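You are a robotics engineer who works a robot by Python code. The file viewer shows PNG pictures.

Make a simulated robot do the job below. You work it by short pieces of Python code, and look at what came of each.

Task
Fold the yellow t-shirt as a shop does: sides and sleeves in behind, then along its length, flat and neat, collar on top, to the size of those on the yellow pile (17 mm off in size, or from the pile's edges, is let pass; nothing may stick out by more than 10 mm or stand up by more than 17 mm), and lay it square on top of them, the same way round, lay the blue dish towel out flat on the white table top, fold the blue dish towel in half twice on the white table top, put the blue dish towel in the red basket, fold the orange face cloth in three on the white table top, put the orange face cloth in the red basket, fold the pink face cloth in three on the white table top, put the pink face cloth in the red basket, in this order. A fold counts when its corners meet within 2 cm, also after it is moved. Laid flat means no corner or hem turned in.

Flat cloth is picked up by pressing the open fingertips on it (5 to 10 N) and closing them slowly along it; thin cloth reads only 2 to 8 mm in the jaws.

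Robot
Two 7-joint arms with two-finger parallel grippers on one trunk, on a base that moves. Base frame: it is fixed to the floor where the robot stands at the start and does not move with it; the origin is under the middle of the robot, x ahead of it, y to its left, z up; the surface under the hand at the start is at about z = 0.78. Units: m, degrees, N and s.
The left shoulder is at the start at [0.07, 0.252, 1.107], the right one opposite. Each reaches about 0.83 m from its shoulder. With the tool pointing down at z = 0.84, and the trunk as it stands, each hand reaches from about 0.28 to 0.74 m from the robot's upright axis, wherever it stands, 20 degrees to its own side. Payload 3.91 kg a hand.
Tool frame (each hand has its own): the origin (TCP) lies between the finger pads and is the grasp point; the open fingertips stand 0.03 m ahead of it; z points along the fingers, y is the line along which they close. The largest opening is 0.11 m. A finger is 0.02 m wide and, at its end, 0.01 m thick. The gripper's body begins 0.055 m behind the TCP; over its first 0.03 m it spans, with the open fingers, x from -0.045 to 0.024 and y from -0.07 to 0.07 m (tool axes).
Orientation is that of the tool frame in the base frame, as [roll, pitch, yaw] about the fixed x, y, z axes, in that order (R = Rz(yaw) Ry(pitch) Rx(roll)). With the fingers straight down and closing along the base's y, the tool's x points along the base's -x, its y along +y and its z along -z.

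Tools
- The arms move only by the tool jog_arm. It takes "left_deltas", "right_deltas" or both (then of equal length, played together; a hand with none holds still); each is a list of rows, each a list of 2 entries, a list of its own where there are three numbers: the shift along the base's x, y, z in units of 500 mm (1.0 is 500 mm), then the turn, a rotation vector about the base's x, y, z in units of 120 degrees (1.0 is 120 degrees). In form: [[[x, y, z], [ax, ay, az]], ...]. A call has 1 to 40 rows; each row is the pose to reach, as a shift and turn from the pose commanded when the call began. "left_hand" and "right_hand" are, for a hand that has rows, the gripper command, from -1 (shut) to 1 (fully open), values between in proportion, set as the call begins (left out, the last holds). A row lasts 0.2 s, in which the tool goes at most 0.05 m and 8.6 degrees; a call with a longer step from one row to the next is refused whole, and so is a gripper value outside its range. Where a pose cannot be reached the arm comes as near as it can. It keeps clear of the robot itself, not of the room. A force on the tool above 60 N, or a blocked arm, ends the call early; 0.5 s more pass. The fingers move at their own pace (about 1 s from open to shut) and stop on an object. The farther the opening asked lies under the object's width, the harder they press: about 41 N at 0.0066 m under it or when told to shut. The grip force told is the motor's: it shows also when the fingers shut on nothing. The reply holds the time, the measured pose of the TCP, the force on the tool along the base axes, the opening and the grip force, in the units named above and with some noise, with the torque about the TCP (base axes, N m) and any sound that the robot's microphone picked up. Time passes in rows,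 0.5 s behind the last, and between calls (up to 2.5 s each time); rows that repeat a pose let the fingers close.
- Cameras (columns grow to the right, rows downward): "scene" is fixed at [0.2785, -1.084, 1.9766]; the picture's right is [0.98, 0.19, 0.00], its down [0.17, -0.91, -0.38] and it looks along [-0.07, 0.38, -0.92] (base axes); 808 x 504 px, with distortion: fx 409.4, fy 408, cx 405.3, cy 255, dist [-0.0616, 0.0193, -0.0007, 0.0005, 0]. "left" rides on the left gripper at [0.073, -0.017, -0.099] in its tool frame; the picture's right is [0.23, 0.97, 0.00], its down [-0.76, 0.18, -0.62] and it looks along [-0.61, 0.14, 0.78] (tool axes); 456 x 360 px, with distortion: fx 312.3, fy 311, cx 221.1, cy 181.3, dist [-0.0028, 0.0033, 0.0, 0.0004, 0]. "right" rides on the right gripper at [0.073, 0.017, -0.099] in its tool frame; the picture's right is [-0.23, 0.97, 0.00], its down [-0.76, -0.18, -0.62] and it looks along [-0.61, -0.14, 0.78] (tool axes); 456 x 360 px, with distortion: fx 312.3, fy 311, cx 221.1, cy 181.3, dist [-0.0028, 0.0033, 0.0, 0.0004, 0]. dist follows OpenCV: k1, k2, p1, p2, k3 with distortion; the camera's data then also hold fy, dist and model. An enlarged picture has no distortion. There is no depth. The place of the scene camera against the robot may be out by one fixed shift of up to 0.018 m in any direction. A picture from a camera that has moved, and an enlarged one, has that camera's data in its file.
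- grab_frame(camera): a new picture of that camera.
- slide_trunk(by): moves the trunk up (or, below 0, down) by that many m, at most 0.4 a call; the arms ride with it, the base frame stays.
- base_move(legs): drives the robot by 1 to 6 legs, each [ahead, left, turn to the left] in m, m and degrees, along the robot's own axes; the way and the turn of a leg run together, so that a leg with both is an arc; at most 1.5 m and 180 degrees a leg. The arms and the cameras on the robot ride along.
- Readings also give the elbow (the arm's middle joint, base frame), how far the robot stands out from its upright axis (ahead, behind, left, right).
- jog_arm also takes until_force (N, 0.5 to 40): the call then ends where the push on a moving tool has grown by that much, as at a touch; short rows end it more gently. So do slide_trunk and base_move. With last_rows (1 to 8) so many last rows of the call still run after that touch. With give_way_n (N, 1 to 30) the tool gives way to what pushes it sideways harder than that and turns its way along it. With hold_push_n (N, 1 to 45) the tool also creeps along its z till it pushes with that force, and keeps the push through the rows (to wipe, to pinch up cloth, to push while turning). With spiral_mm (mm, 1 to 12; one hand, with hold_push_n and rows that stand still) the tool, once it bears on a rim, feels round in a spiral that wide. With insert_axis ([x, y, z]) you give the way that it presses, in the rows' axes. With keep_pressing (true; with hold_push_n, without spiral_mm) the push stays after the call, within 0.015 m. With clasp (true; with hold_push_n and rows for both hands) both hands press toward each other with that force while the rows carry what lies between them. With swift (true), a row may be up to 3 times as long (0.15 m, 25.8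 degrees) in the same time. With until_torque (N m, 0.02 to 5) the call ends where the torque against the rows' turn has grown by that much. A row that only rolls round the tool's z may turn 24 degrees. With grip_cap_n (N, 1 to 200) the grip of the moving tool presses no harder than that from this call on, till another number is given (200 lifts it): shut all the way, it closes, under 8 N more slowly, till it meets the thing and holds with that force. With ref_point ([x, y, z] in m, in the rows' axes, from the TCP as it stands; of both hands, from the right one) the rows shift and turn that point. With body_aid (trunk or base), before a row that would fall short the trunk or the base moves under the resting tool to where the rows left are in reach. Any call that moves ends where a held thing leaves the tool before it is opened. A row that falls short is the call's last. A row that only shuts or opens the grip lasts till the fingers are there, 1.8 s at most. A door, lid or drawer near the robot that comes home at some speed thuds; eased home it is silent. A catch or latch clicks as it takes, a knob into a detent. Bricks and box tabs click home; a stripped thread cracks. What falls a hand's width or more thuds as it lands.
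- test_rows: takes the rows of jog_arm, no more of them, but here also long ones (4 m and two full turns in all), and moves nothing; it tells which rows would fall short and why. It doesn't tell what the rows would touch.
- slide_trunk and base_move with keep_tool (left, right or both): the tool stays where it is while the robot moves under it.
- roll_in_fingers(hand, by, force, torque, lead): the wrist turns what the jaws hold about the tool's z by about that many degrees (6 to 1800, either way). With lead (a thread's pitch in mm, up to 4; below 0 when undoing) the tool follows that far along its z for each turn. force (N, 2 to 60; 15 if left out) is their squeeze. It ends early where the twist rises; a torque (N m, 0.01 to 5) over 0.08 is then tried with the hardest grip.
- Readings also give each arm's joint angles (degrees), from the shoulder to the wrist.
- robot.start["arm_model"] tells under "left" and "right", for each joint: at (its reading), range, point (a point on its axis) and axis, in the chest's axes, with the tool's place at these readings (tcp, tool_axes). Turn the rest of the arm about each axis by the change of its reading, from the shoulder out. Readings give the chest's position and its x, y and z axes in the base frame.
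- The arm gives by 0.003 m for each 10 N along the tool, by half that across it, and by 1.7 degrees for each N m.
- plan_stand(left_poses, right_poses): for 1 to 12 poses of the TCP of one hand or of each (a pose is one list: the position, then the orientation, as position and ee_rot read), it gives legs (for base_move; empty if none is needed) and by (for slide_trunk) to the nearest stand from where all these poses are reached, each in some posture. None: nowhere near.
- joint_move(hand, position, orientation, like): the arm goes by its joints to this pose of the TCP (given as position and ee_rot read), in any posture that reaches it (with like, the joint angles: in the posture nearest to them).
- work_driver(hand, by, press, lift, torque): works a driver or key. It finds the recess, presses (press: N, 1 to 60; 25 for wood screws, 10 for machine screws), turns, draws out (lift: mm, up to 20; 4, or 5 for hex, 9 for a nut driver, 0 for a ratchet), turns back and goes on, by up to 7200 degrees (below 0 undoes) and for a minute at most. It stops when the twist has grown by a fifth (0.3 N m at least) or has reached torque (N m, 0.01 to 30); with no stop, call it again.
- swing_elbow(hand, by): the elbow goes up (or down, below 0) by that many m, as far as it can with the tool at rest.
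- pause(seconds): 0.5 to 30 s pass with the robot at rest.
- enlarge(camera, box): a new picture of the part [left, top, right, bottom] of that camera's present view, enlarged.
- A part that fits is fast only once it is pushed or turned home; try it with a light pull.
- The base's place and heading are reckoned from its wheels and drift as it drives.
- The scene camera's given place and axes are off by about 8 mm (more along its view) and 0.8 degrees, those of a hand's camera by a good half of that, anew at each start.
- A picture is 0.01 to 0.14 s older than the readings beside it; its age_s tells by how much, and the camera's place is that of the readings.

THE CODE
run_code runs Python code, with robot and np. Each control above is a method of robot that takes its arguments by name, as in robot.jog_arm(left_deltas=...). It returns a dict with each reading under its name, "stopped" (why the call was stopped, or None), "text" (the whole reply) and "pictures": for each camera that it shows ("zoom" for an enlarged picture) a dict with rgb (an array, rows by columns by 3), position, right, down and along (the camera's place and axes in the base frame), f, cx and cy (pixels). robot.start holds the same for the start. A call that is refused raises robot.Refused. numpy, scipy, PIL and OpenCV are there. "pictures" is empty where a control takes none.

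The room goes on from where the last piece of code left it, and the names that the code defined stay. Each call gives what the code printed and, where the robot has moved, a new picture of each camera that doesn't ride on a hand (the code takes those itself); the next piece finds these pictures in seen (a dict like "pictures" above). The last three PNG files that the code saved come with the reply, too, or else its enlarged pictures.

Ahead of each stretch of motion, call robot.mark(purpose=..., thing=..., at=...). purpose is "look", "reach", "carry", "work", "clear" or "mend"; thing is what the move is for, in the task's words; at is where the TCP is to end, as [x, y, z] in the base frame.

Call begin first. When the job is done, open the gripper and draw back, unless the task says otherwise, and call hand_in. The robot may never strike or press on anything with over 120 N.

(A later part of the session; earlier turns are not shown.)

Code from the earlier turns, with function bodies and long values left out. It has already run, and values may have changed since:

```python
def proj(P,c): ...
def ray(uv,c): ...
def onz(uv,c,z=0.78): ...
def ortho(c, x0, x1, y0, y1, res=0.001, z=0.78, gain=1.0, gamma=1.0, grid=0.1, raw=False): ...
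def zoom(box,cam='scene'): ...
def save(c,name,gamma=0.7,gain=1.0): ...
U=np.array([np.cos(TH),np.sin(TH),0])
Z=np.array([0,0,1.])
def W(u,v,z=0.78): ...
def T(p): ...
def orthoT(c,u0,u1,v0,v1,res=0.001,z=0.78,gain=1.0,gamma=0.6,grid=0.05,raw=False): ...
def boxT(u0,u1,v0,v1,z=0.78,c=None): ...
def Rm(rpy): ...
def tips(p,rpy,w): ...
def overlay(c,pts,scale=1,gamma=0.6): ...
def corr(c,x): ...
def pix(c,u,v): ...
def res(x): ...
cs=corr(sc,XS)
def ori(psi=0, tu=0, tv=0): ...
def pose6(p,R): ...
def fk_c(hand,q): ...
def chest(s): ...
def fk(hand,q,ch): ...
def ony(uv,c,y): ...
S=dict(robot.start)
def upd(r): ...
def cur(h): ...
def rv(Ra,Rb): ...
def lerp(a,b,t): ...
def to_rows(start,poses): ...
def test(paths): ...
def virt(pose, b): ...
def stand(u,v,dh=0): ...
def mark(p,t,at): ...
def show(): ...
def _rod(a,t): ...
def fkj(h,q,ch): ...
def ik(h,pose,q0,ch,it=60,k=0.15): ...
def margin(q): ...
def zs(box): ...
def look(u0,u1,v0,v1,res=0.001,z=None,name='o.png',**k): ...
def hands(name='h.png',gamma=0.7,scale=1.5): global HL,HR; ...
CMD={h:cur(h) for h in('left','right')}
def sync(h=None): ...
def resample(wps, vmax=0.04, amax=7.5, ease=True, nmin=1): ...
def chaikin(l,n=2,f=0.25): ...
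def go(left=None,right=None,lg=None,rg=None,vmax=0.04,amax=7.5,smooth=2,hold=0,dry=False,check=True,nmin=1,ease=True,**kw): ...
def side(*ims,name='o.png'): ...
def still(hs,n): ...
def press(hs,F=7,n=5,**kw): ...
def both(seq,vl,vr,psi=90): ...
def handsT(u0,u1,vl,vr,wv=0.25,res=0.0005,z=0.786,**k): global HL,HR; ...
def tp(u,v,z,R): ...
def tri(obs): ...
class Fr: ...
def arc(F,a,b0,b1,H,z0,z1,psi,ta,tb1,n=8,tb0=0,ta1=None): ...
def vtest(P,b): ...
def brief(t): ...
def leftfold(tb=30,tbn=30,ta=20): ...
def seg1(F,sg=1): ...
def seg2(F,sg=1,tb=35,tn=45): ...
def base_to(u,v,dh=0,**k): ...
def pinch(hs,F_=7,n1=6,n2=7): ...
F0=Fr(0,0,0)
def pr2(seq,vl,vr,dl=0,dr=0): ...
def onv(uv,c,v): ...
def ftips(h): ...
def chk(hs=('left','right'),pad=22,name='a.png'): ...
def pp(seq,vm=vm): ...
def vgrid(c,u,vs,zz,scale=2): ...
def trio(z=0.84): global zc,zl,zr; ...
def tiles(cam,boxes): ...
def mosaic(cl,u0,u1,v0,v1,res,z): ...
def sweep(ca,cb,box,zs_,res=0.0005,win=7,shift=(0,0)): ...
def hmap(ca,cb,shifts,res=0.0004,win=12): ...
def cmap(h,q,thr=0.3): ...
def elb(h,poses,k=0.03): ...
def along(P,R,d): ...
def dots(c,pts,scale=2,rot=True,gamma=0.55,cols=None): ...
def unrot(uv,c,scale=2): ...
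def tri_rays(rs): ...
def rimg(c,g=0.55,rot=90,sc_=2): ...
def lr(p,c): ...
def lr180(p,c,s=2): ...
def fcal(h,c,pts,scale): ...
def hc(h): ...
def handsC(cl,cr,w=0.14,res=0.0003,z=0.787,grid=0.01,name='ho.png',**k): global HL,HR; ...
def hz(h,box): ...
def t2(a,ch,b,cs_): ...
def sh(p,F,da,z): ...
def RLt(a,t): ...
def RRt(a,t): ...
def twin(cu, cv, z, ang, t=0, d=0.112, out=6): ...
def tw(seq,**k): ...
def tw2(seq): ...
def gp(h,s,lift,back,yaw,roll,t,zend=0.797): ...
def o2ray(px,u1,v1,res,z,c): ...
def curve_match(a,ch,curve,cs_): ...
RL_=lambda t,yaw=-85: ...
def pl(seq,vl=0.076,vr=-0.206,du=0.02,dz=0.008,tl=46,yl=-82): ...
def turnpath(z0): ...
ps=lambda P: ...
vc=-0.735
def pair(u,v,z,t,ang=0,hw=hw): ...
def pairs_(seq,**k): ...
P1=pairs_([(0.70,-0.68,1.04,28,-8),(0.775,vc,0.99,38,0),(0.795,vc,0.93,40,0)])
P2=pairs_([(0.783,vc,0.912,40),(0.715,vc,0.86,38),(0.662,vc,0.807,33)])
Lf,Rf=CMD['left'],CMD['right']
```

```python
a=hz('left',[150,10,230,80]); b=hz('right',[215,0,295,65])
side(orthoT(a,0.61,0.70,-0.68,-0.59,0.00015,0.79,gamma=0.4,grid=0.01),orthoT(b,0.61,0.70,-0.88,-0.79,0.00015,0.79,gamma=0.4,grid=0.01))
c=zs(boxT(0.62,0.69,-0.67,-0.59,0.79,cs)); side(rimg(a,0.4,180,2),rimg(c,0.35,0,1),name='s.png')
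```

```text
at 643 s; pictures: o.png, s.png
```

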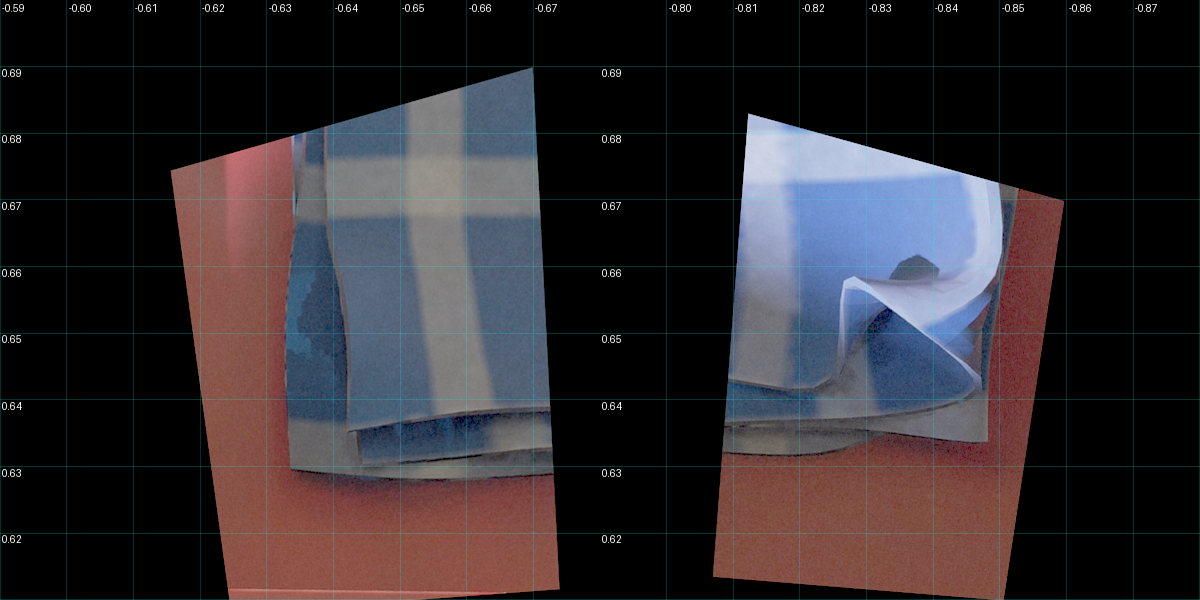

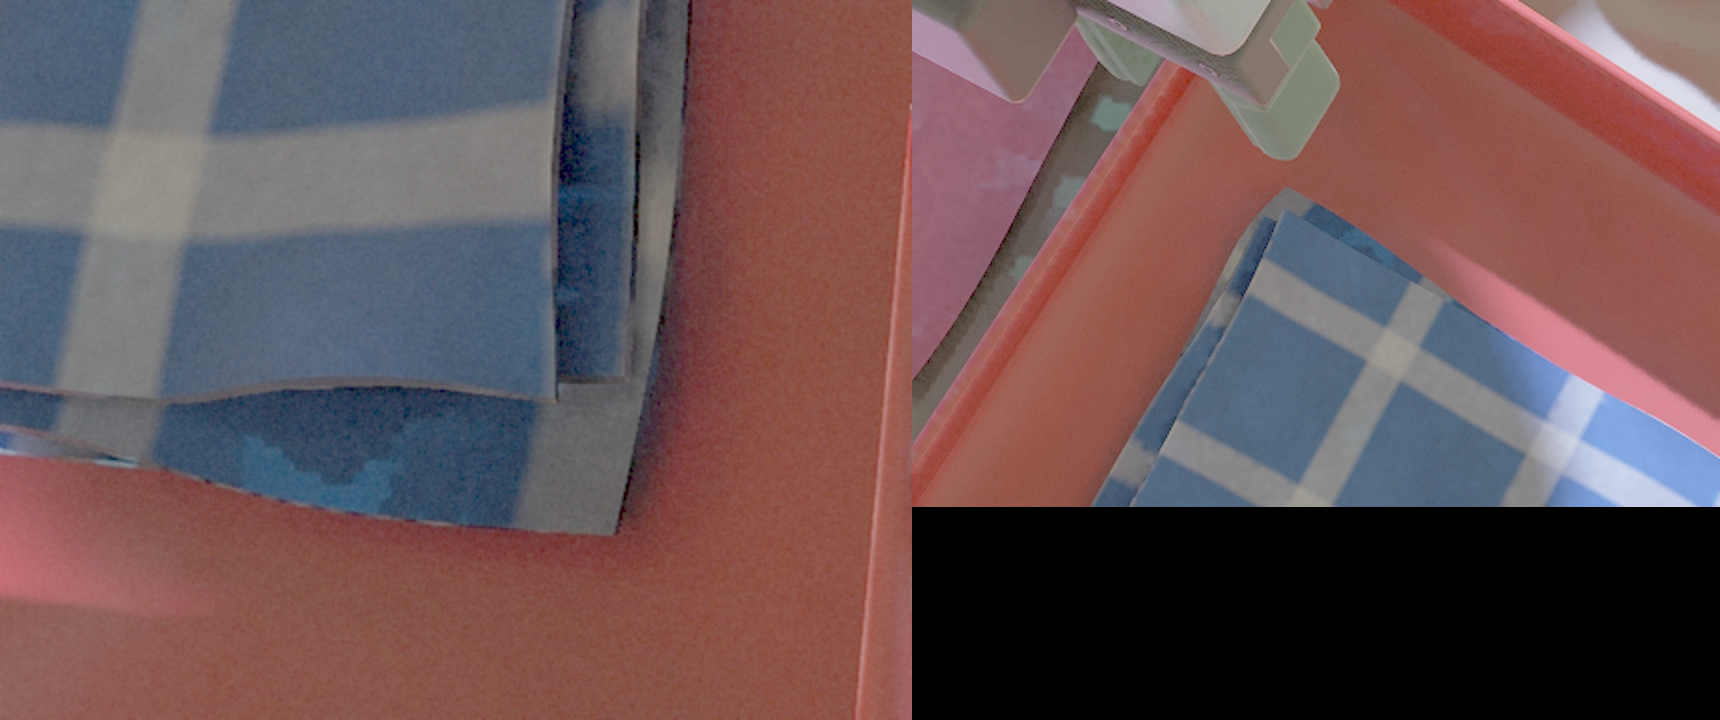

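```python
c=look(0.28,0.65,-0.87,-0.24,0.0006,z=0.784,name='s.png',gamma=0.45)
mark('reach','orange face cloth',F0.tip(0.39,-0.53,0.79,90,30)[0])
base_to(-0.155,-0.41,0); show()
c=look(0.28,0.65,-0.87,-0.24,0.0006,z=0.784,gamma=0.45); hands()
```

```text
base at [-0.148 -0.404  0.   ] -22.6
left T [ 0.4089 -0.4474  0.9377] dir [ 0.38  0.14 -0.91] y [0.86 0.3  0.41] F [0.3, 0.1, 0.5] w 0.0265 g 0.0 q [113.6, 1.3, -84.7, 81.3, 60.4, -97.7, 6.4]
right T [ 0.4692 -0.6132  0.9372] dir [ 0.38  0.14 -0.91] y [-0.86 -0.31 -0.41] F [-0.3, -0.5, -0.3] w 0.0257 g 0.0 q [115.3, 42.8, -86.4, 94.8, 74.6, -71.5, -55.7]
t 645.9 base [-0.2935, -0.3153, -22.6] chest [-0.2496, -0.3379, 1.1257] stop None
at 646 s; pictures: scene, s.png, o.png, h.png
```

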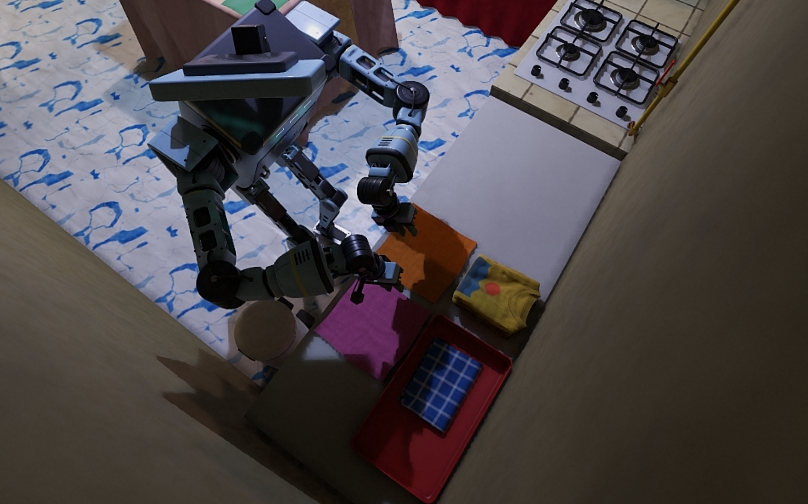

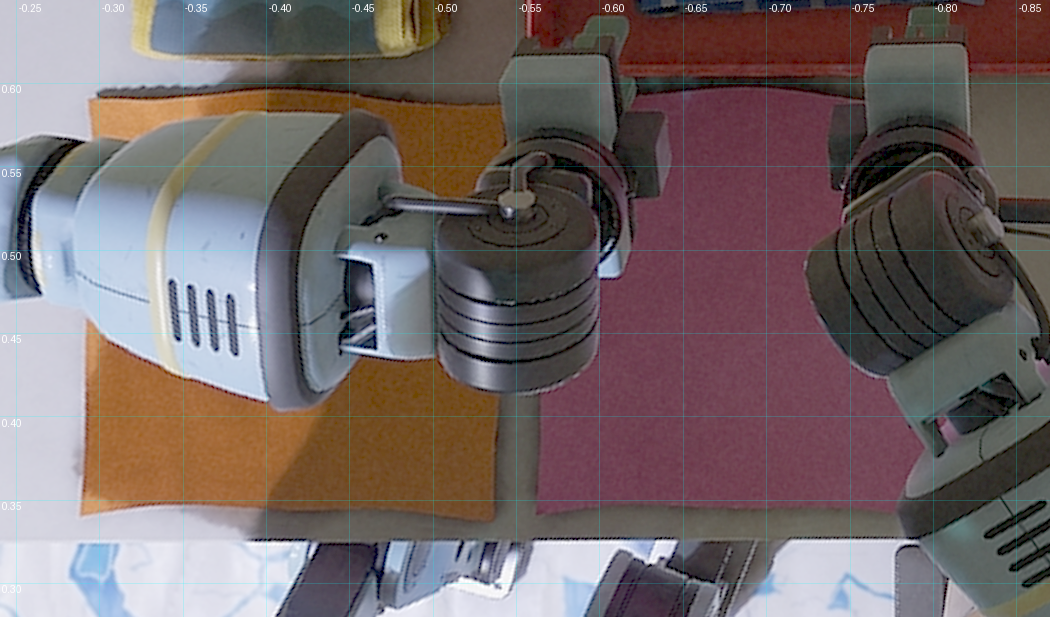

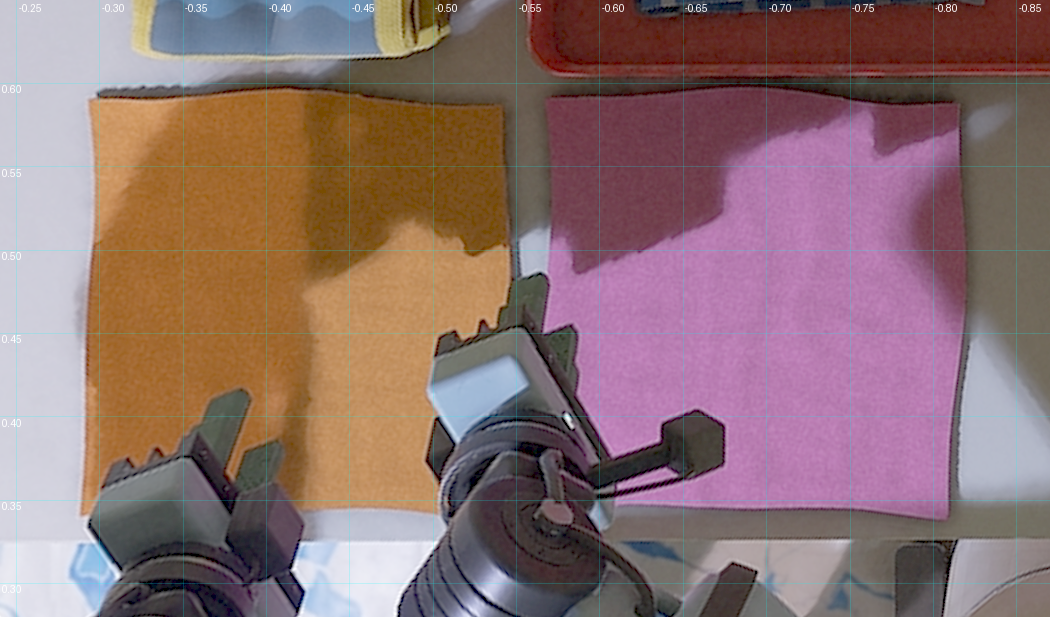

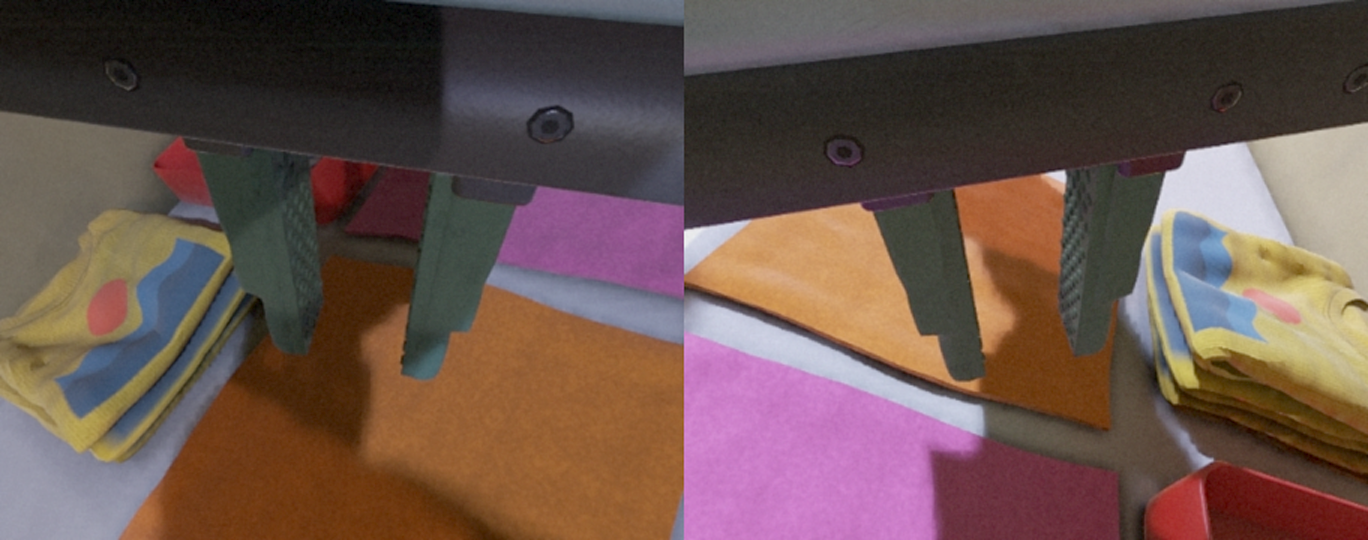

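```python
cl,cr=hc('left'),hc('right')
print('orangeFR L',T(onz(unrot((322,256),cl,1.5),cl,0.786)).round(4))
print('orangeFR R',T(onz(unrot((1108-684,427),cr,1.5),cr,0.785)).round(4))
print('pinkFL R',T(onz(unrot((1117-684,471),cr,1.5),cr,0.785)).round(4))
print('pinkFL L',T(onz(unrot((346,232),cl,1.5),cl,0.786)).round(4))
side(orthoT(cl,0.3,0.65,-0.66,-0.26,0.0007,0.785),orthoT(cr,0.3,0.65,-0.66,-0.26,0.0007,0.785))
# fingertips as the scene camera sees them
cZ=zs(boxT(0.30,0.55,-0.62,-0.3,0.80,cs))
pts=[]
for h in('left','right'):
    P,R=cur(h); w=S[h+'_grip_width']/2
    pts+=[P+0.03*R[:,2]+s*w*R[:,1]+x*0.01*R[:,0] for s in(1,-1) for x in(1,-1)]
dots(cZ,pts,2,False).save('s.png')
```

```text
orangeFR L [ 0.5935 -0.5523  0.786 ]
orangeFR R [ 0.584 -0.552  0.785]
pinkFL R [ 0.5893 -0.5783  0.785 ]
pinkFL L [ 0.587  -0.5808  0.786 ]
at 646 s; pictures: o.png, s.png
```

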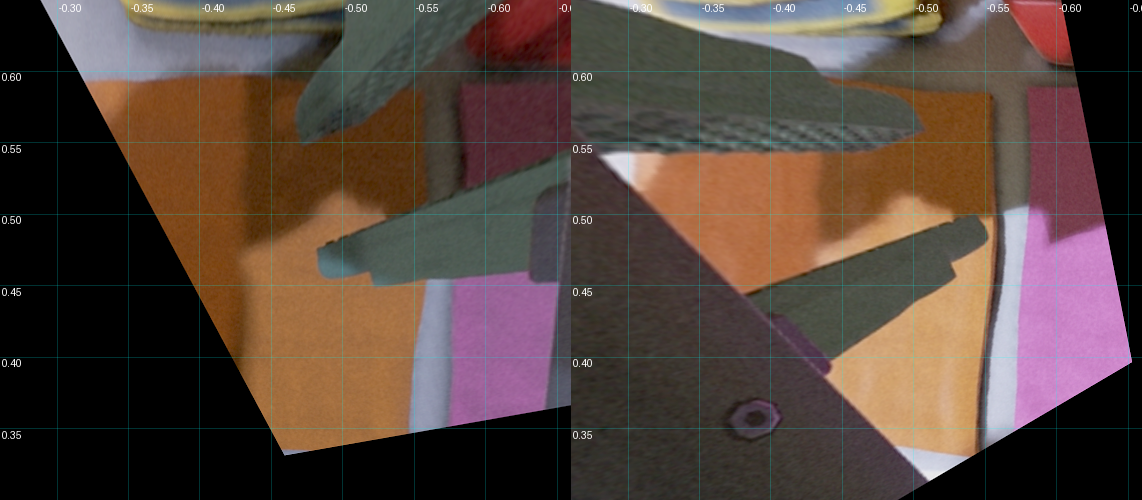

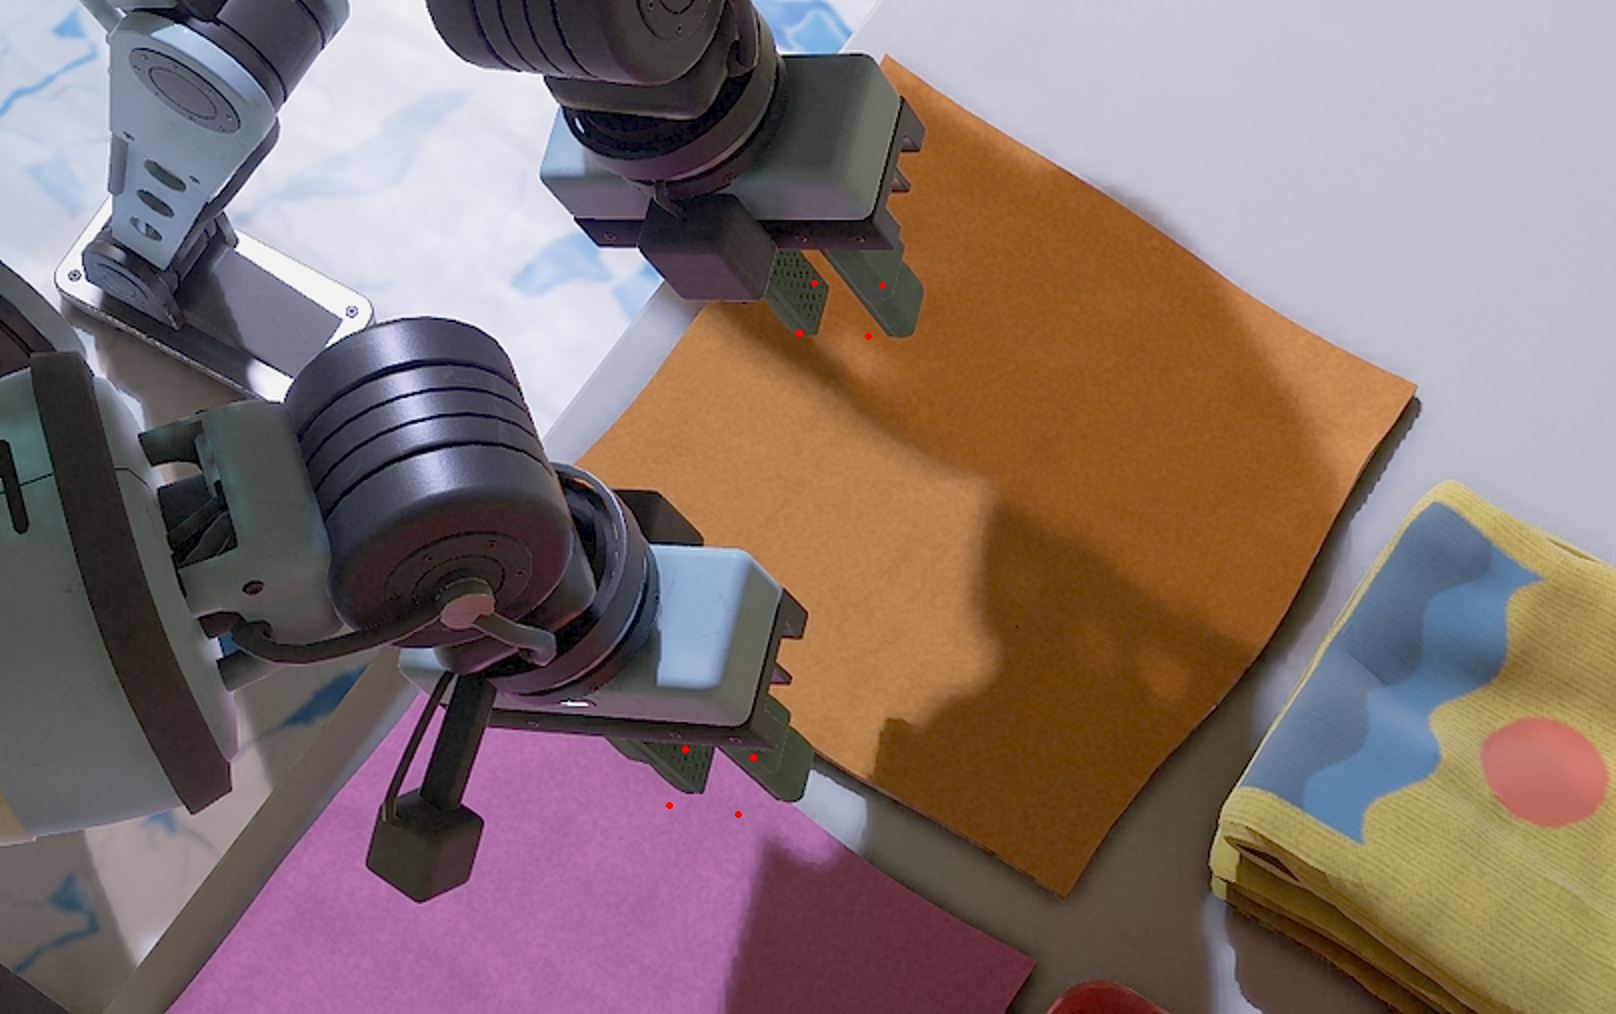

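```python
def tipz(h): P,R=cur(h); return float((P+0.03*R[:,2])[2])
def tipT(h): P,R=cur(h); return T(P+0.03*R[:,2])
P=pr2([(0.425,0.86,32),(0.418,0.825,35),(0.418,0.811,35)],-0.335,-0.505)
P['left'][0]=Fr(0.425,-0.37,6).tip(0,0,0.87,-90,32); P['right'][0]=Fr(0.44,-0.54,6).tip(0,0,0.87,90,32)
go(**P,dry=True)
mark('reach','orange face cloth',P['right'][-1][0])
go(**P,lg=0.06,rg=0.06,vmax=0.028)
press(['left','right'],3,4); show()
mark('work','orange face cloth',CMD['right'][0]-0.038*U)
go(left=[(CMD['left'][0]-0.038*U,CMD['left'][1])],right=[(CMD['right'][0]-0.038*U,CMD['right'][1])],vmax=0.012,hold_push_n=3); show()
c=look(0.26,0.62,-0.62,-0.24,0.0005,z=0.784,gamma=0.45); hands()
```

```text
6 rows: every row is in reach
left T [ 0.4017 -0.3351  0.8344] dir [ 0.57  0.01 -0.82] y [0.82 0.   0.57] F [0.2, 0.7, 1.7] w 0.0605 g 0.0 q [105.4, 25.2, -96.4, 105.6, 39.8, -79.0, -1.6]
right T [ 0.4029 -0.5043  0.8327] dir [ 0.57  0.   -0.82] y [-0.82 -0.   -0.57] F [-0.7, -0.7, 1.5] w 0.0597 g 0.1 q [103.3, 29.8, -94.1, 107.9, 38.9, -78.4, -4.7]
t 649.0 base [-0.2934, -0.3152, -22.6] chest [-0.2495, -0.3376, 1.1255] stop None
left T [ 0.3709 -0.3356  0.8326] dir [ 0.58  0.   -0.81] y [0.81 0.01 0.58] F [4.0, -2.0, 14.8] w 0.0589 g 0.0 q [104.0, 26.3, -96.9, 111.8, 37.1, -82.6, 2.3]
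right T [ 0.3735 -0.5041  0.831 ] dir [ 0.58  0.   -0.82] y [-0.82 -0.   -0.58] F [4.3, -2.2, 16.0] w 0.0581 g 0.1 q [101.8, 31.1, -94.6, 113.9, 35.9, -81.7, -1.0]
t 650.5 base [-0.2934, -0.3153, -22.6] chest [-0.2503, -0.3373, 1.1255] stop None
at 651 s; pictures: scene, o.png, h.png
```

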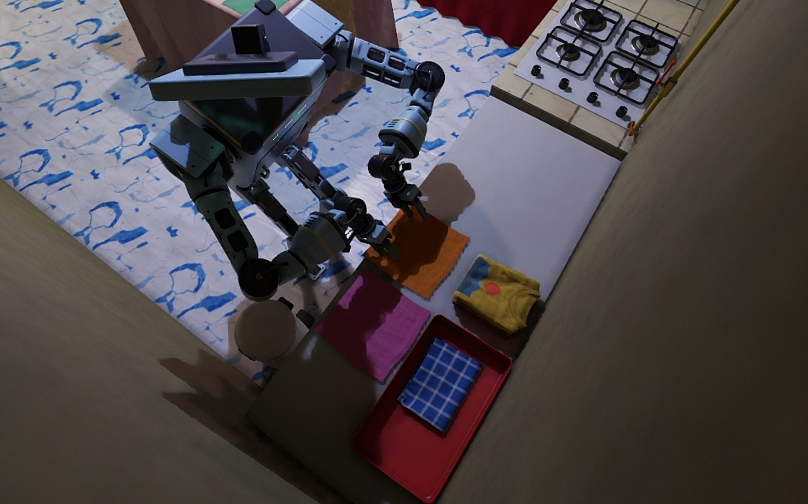

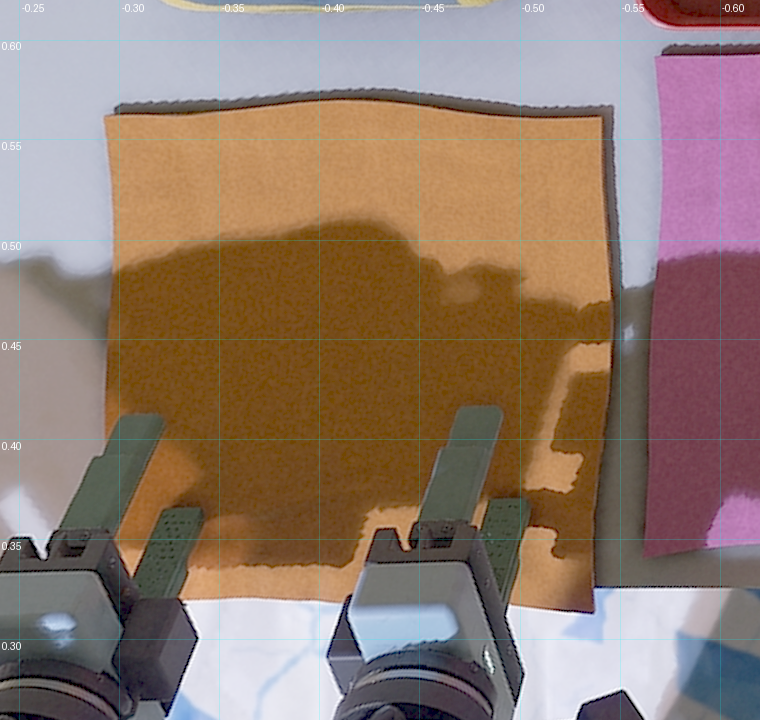

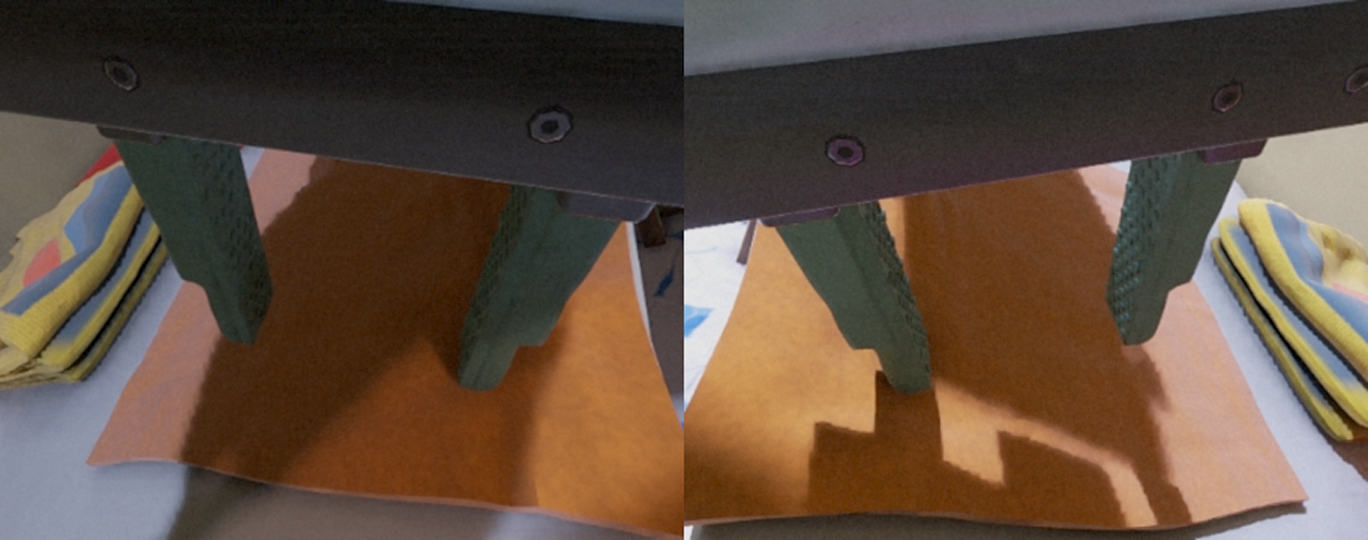

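```python
go(left=[(CMD['left'][0]+0.003*Z-0.002*U,CMD['left'][1]),(CMD['left'][0]+0.003*Z-0.014*U,CMD['left'][1])],right=[(CMD['right'][0]+0.003*Z-0.002*U,CMD['right'][1]),(CMD['right'][0]+0.003*Z-0.014*U,CMD['right'][1])],vmax=0.008,smooth=0); show()
c=look(0.26,0.62,-0.62,-0.24,0.0005,z=0.784,gamma=0.45)
```

```text
left T [ 0.3574 -0.3351  0.8329] dir [ 0.58  0.   -0.82] y [0.82 0.01 0.58] F [3.1, -0.9, 9.8] w 0.0597 g 0.0 q [103.7, 26.7, -97.0, 114.5, 36.6, -84.4, 3.8]
right T [ 0.3586 -0.5042  0.8312] dir [ 0.58  0.   -0.82] y [-0.82 -0.   -0.58] F [2.5, -1.3, 9.9] w 0.0589 g 0.2 q [101.4, 31.6, -94.8, 116.8, 35.3, -83.6, 0.5]
t 651.5 base [-0.2934, -0.3152, -22.6] chest [-0.2499, -0.3374, 1.1254] stop None
at 651 s; pictures: scene, o.png
```

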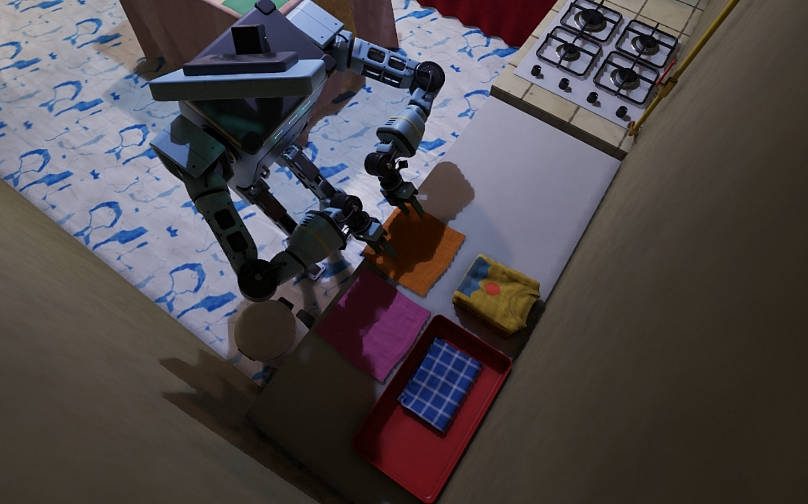

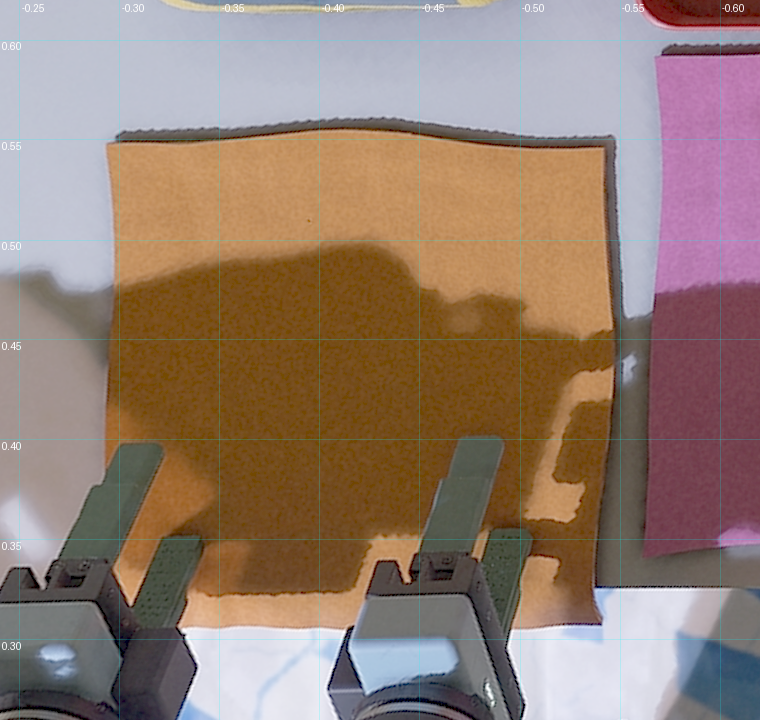

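```python
vl,vr=-0.309,-0.534
P=dict(left=[F0.tip(0.372,-0.333,0.832,-90,37),F0.tip(0.31,-0.318,0.835,-90,52),F0.tip(0.288,vl,0.80,-90,66),F0.tip(0.30,vl,0.783,-90,72)],
       right=[F0.tip(0.372,-0.507,0.832,90,37),F0.tip(0.31,-0.524,0.835,90,52),F0.tip(0.288,vr,0.80,90,66),F0.tip(0.30,vr,0.783,90,72)])
go(**P,dry=True)
mark('reach','orange face cloth',F0.tip(0.321,vr,0.793,90,72)[0])
go(**P,lg=0.07,rg=0.07,vmax=0.025,amax=6.5); sync(); show(); hands()
c=look(0.26,0.62,-0.62,-0.24,0.0005,z=0.784,gamma=0.45)
```

```text
7 rows: every row is in reach
left T [ 0.2699 -0.3081  0.7852] dir [ 0.95 -0.   -0.32] y [ 0.32 -0.01  0.95] F [0.1, 0.3, 0.4] w 0.0694 g 0.1 q [90.0, 25.6, -121.1, 123.9, -22.6, -105.2, 23.0]
right T [ 0.2687 -0.5341  0.7852] dir [ 0.95  0.   -0.31] y [-0.31 -0.   -0.95] F [0.1, -0.6, -0.5] w 0.0698 g 0.1 q [87.4, 32.2, -119.3, 126.3, -27.2, -102.3, 21.4]
t 653.6 base [-0.2934, -0.3152, -22.6] chest [-0.2494, -0.3377, 1.1256] stop None
at 654 s; pictures: scene, h.png, o.png
```

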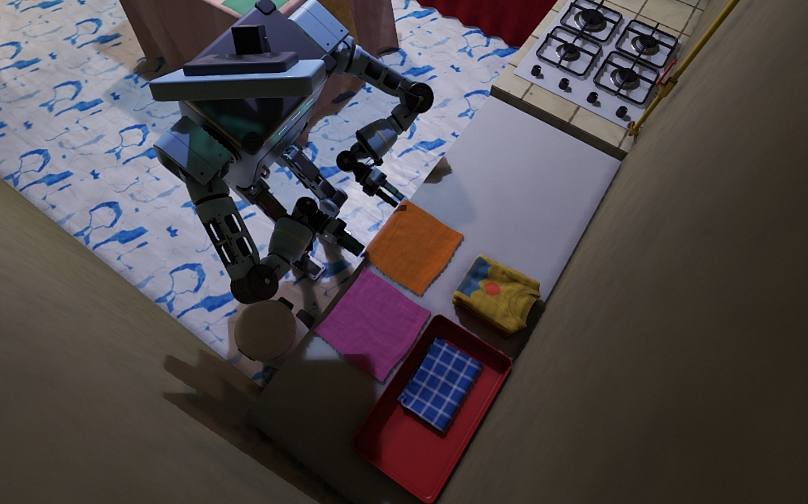

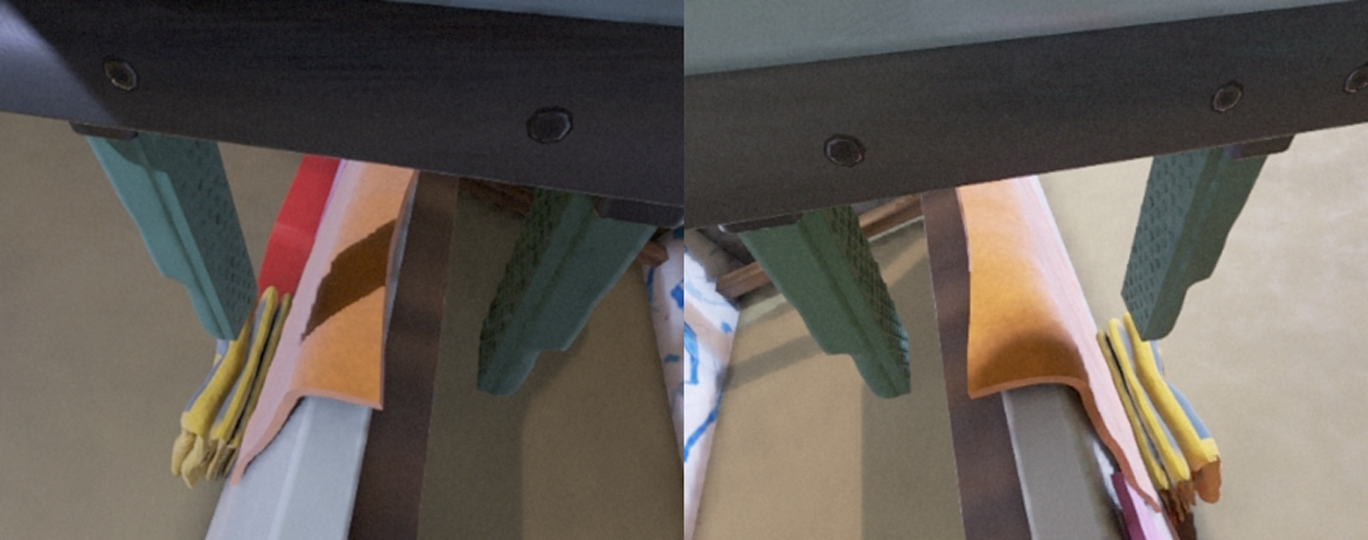

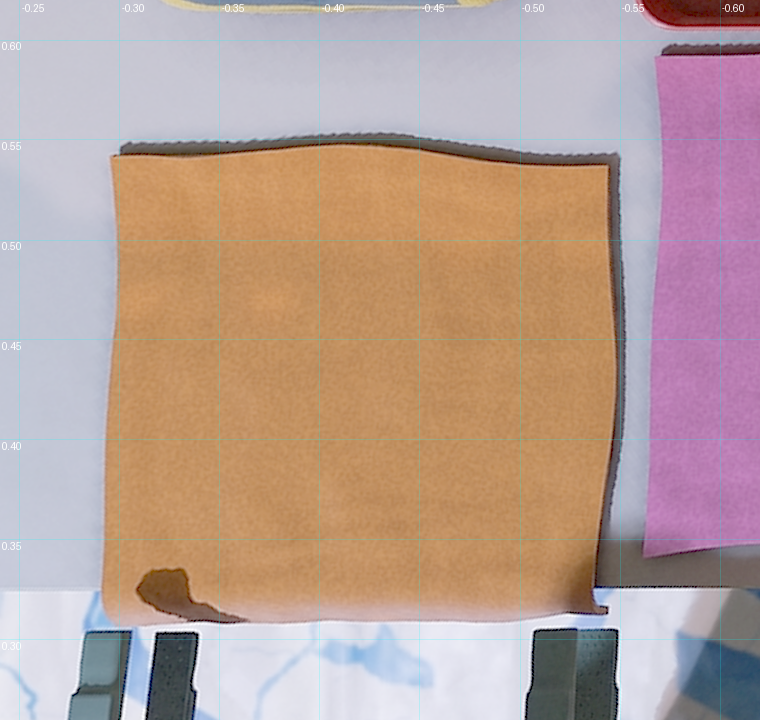

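```python
cl,cr=hc('left'),hc('right')
print('NL',[onv(unrot((383,408),cl,1.5),cl,v) for v in(-0.294,-0.298,-0.302)])
print('NR',[onv(unrot((968-684,398),cr,1.5),cr,v) for v in(-0.542,-0.546,-0.55)])
print('NR tri',tri_rays([lr180((968-684,398),cr,1.5),o2ray((607,613),0.62,-0.24,0.0005,0.784,c)]))
print('NL tri',tri_rays([lr180((383,408),cl,1.5),o2ray((125,626),0.62,-0.24,0.0005,0.784,c)]))
# table edge lines
for nm,c_,a,b in[('L top',cl,(318,420),(285,535)),('L bot',cl,(368,420),(350,535)),('R top',cr,(1065-684,400),(1105-684,535)),('R bot',cr,(1003-684,400),(1023-684,535))]:
    for p in(a,b):
        d=ray(unrot(p,c_,1.5),c_); o=np.asarray(c_['position']); s=(0.322-T(o)[0])/(d@U); print(nm,T(o+s*d).round(4),end='  ')
    print()
print(tipT('left'),tipT('right'))
```

```text
NL [array([ 0.3112, -0.294 ,  0.7601]), array([ 0.3207, -0.298 ,  0.7571]), array([ 0.3301, -0.302 ,  0.7542])]
NR [array([ 0.3074, -0.542 ,  0.7522]), array([ 0.299 , -0.546 ,  0.7554]), array([ 0.2907, -0.55  ,  0.7587])]
NR tri (array([ 0.3057, -0.5389,  0.7537]), [0.0038, 0.0038])
NL tri (array([ 0.3008, -0.291 ,  0.7628]), [0.0013, 0.0013])
L top [ 0.322  -0.2873  0.7777]  L top [ 0.322  -0.2533  0.7783]  
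L bot [ 0.322  -0.2928  0.7611]  L bot [ 0.322  -0.2581  0.7596]  
R top [ 0.322  -0.5479  0.7804]  R top [ 0.322  -0.5891  0.7808]  
R bot [ 0.322  -0.5403  0.7593]  R bot [ 0.322  -0.5826  0.7572]  
[ 0.29832749 -0.30814078  0.77568138] [ 0.2971556  -0.53406977  0.77578023]
at 654 s; pictures: none, as the robot has not moved
```

```python
vl,vr=-0.305,-0.530
go(**pr2([(0.327,0.774,72),(0.326,0.790,72),(0.319,0.805,72),(0.315,0.816,72)],vl,vr),vmax=0.012,smooth=1); show(); hands()
```

```text
left T [ 0.287  -0.305   0.8252] dir [ 0.95  0.   -0.31] y [0.31 0.   0.95] F [0.0, 0.1, 0.6] w 0.0694 g 0.0 q [90.9, 29.1, -114.0, 128.3, -21.1, -104.1, 17.2]
right T [ 0.2872 -0.5304  0.8252] dir [ 0.95  0.   -0.32] y [-0.32  0.   -0.95] F [-0.3, -0.4, -0.5] w 0.0698 g 0.1 q [91.9, 33.2, -115.3, 130.4, -21.7, -102.3, 17.9]
t 655.5 base [-0.2934, -0.3152, -22.6] chest [-0.249, -0.3377, 1.1249] stop None
at 655 s; pictures: scene, h.png
```

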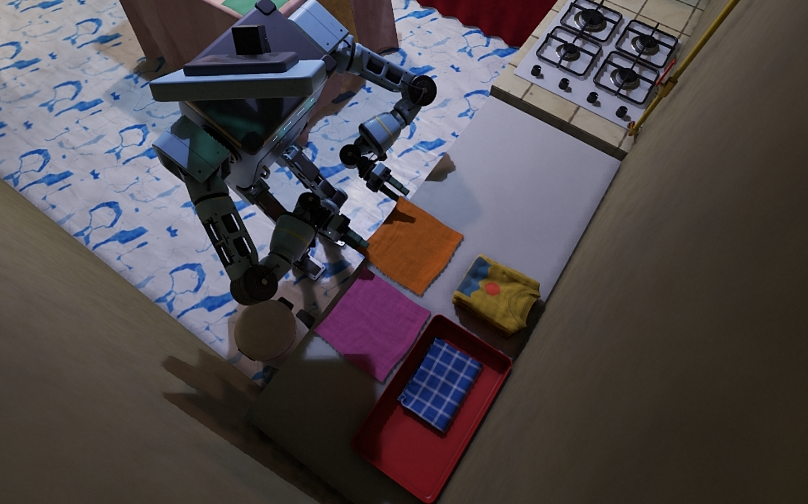

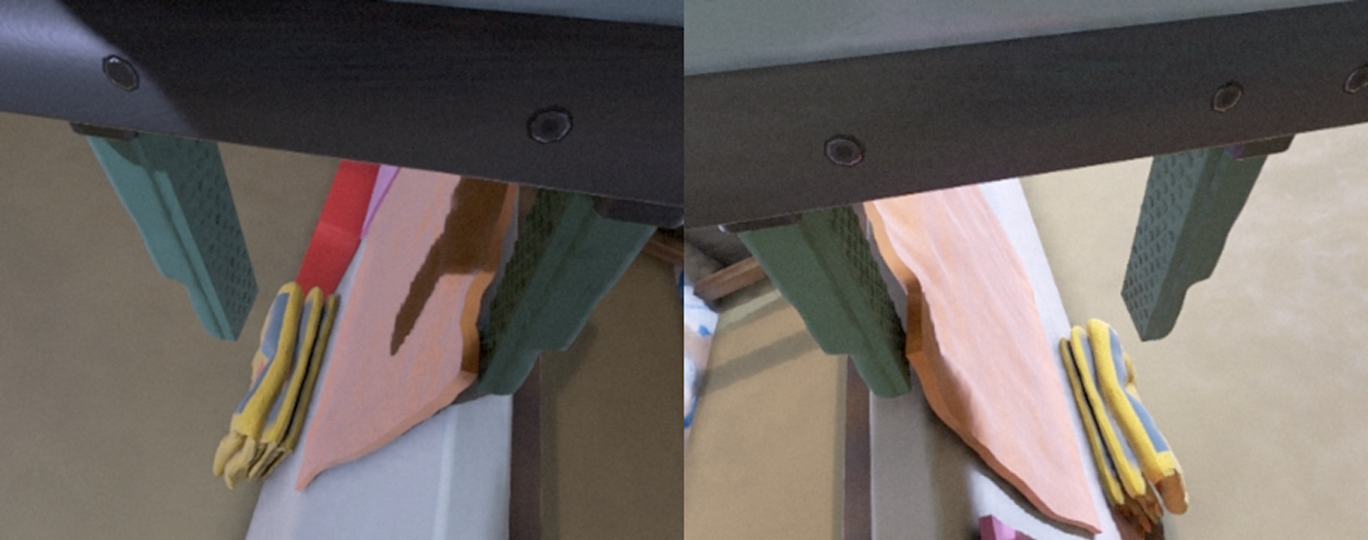

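```python
go(**pr2([(0.312,0.792,72)],vl,vr),lg=0,rg=0,grip_cap_n=25,nmin=10,ease=False)
upd(robot.jog_arm(**still(['left','right'],2),left_hand=-1,right_hand=-1,grip_cap_n=25)); show(); hands()
c=look(0.26,0.62,-0.62,-0.24,0.0005,z=0.784,gamma=0.45)
```

```text
left T [ 0.2841 -0.3045  0.8012] dir [ 0.95  0.   -0.31] y [0.31 0.01 0.95] F [-0.1, 0.1, 0.3] w 0.0027 g 25.4 q [88.7, 28.3, -116.2, 124.7, -23.6, -102.9, 19.7]
right T [ 0.2838 -0.53    0.8008] dir [ 0.95 -0.01 -0.31] y [-0.31  0.01 -0.95] F [-0.2, -0.3, -0.3] w 0.0031 g 25.5 q [88.6, 32.2, -116.6, 126.5, -25.0, -101.6, 19.9]
t 658.8 base [-0.2934, -0.3152, -22.6] chest [-0.2497, -0.3375, 1.1269] stop None
at 659 s; pictures: scene, h.png, o.png
```

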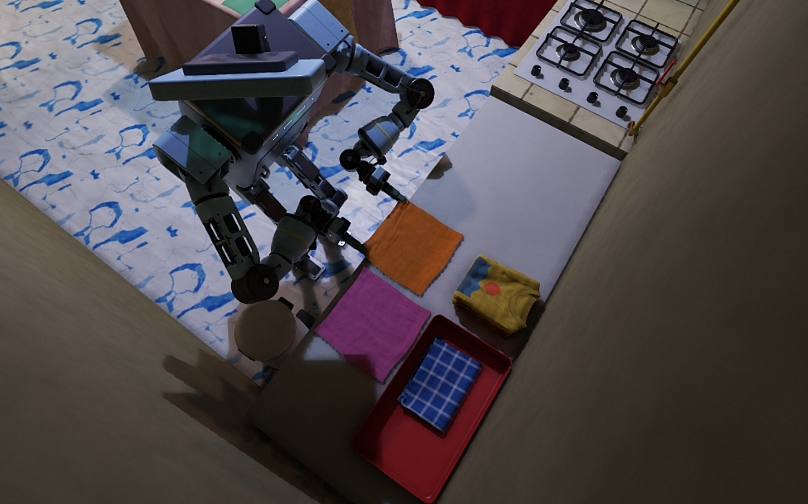

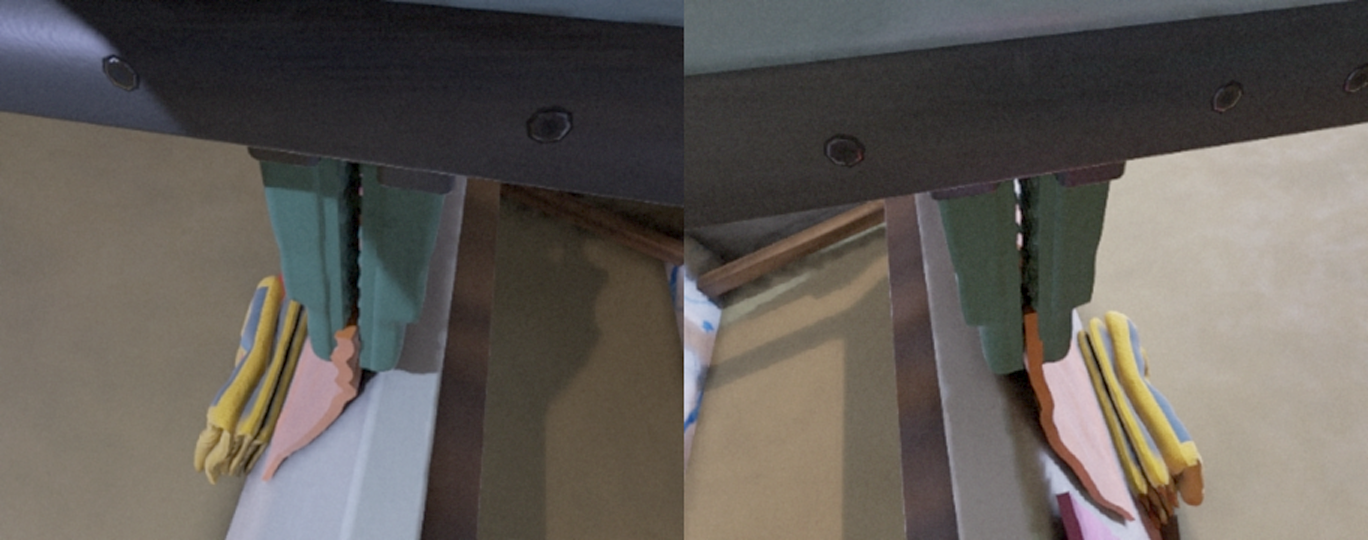

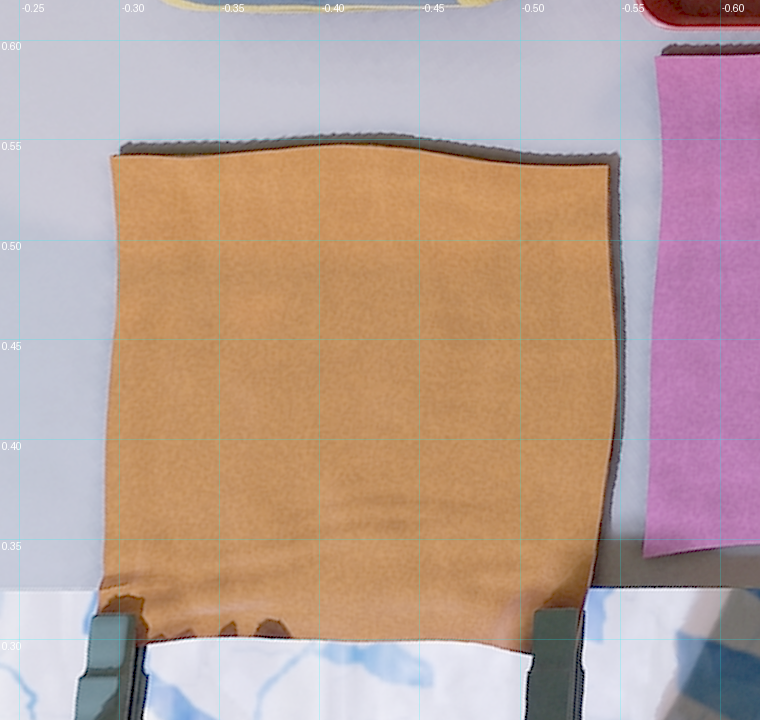

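```python
P=pr2([(0.308,0.81,58),(0.303,0.845,28),(0.303,0.866,4)],vl,vr)
mark('work','orange face cloth',F0.tip(0.356,vr,0.80,90,-35)[0])
go(**P,vmax=0.02,amax=7); show(); hands()
c=look(0.24,0.60,-0.62,-0.24,0.0005,z=0.785,gamma=0.45)
```

```text
left T [ 0.3015 -0.3053  0.8967] dir [ 0.07 -0.   -1.  ] y [1.   0.01 0.07] F [0.3, 0.3, 0.0] w 0.0027 g 25.4 q [103.6, 30.9, -78.3, 113.7, 75.9, -97.8, -9.7]
right T [ 0.3016 -0.5305  0.8957] dir [ 0.07 -0.   -1.  ] y [-1.    0.   -0.07] F [-0.6, -0.1, -0.2] w 0.0027 g 24.6 q [106.1, 35.0, -81.3, 115.4, 77.7, -95.2, -10.8]
t 661.5 base [-0.2934, -0.3152, -22.6] chest [-0.2497, -0.3376, 1.1265] stop None
at 662 s; pictures: scene, h.png, o.png
```

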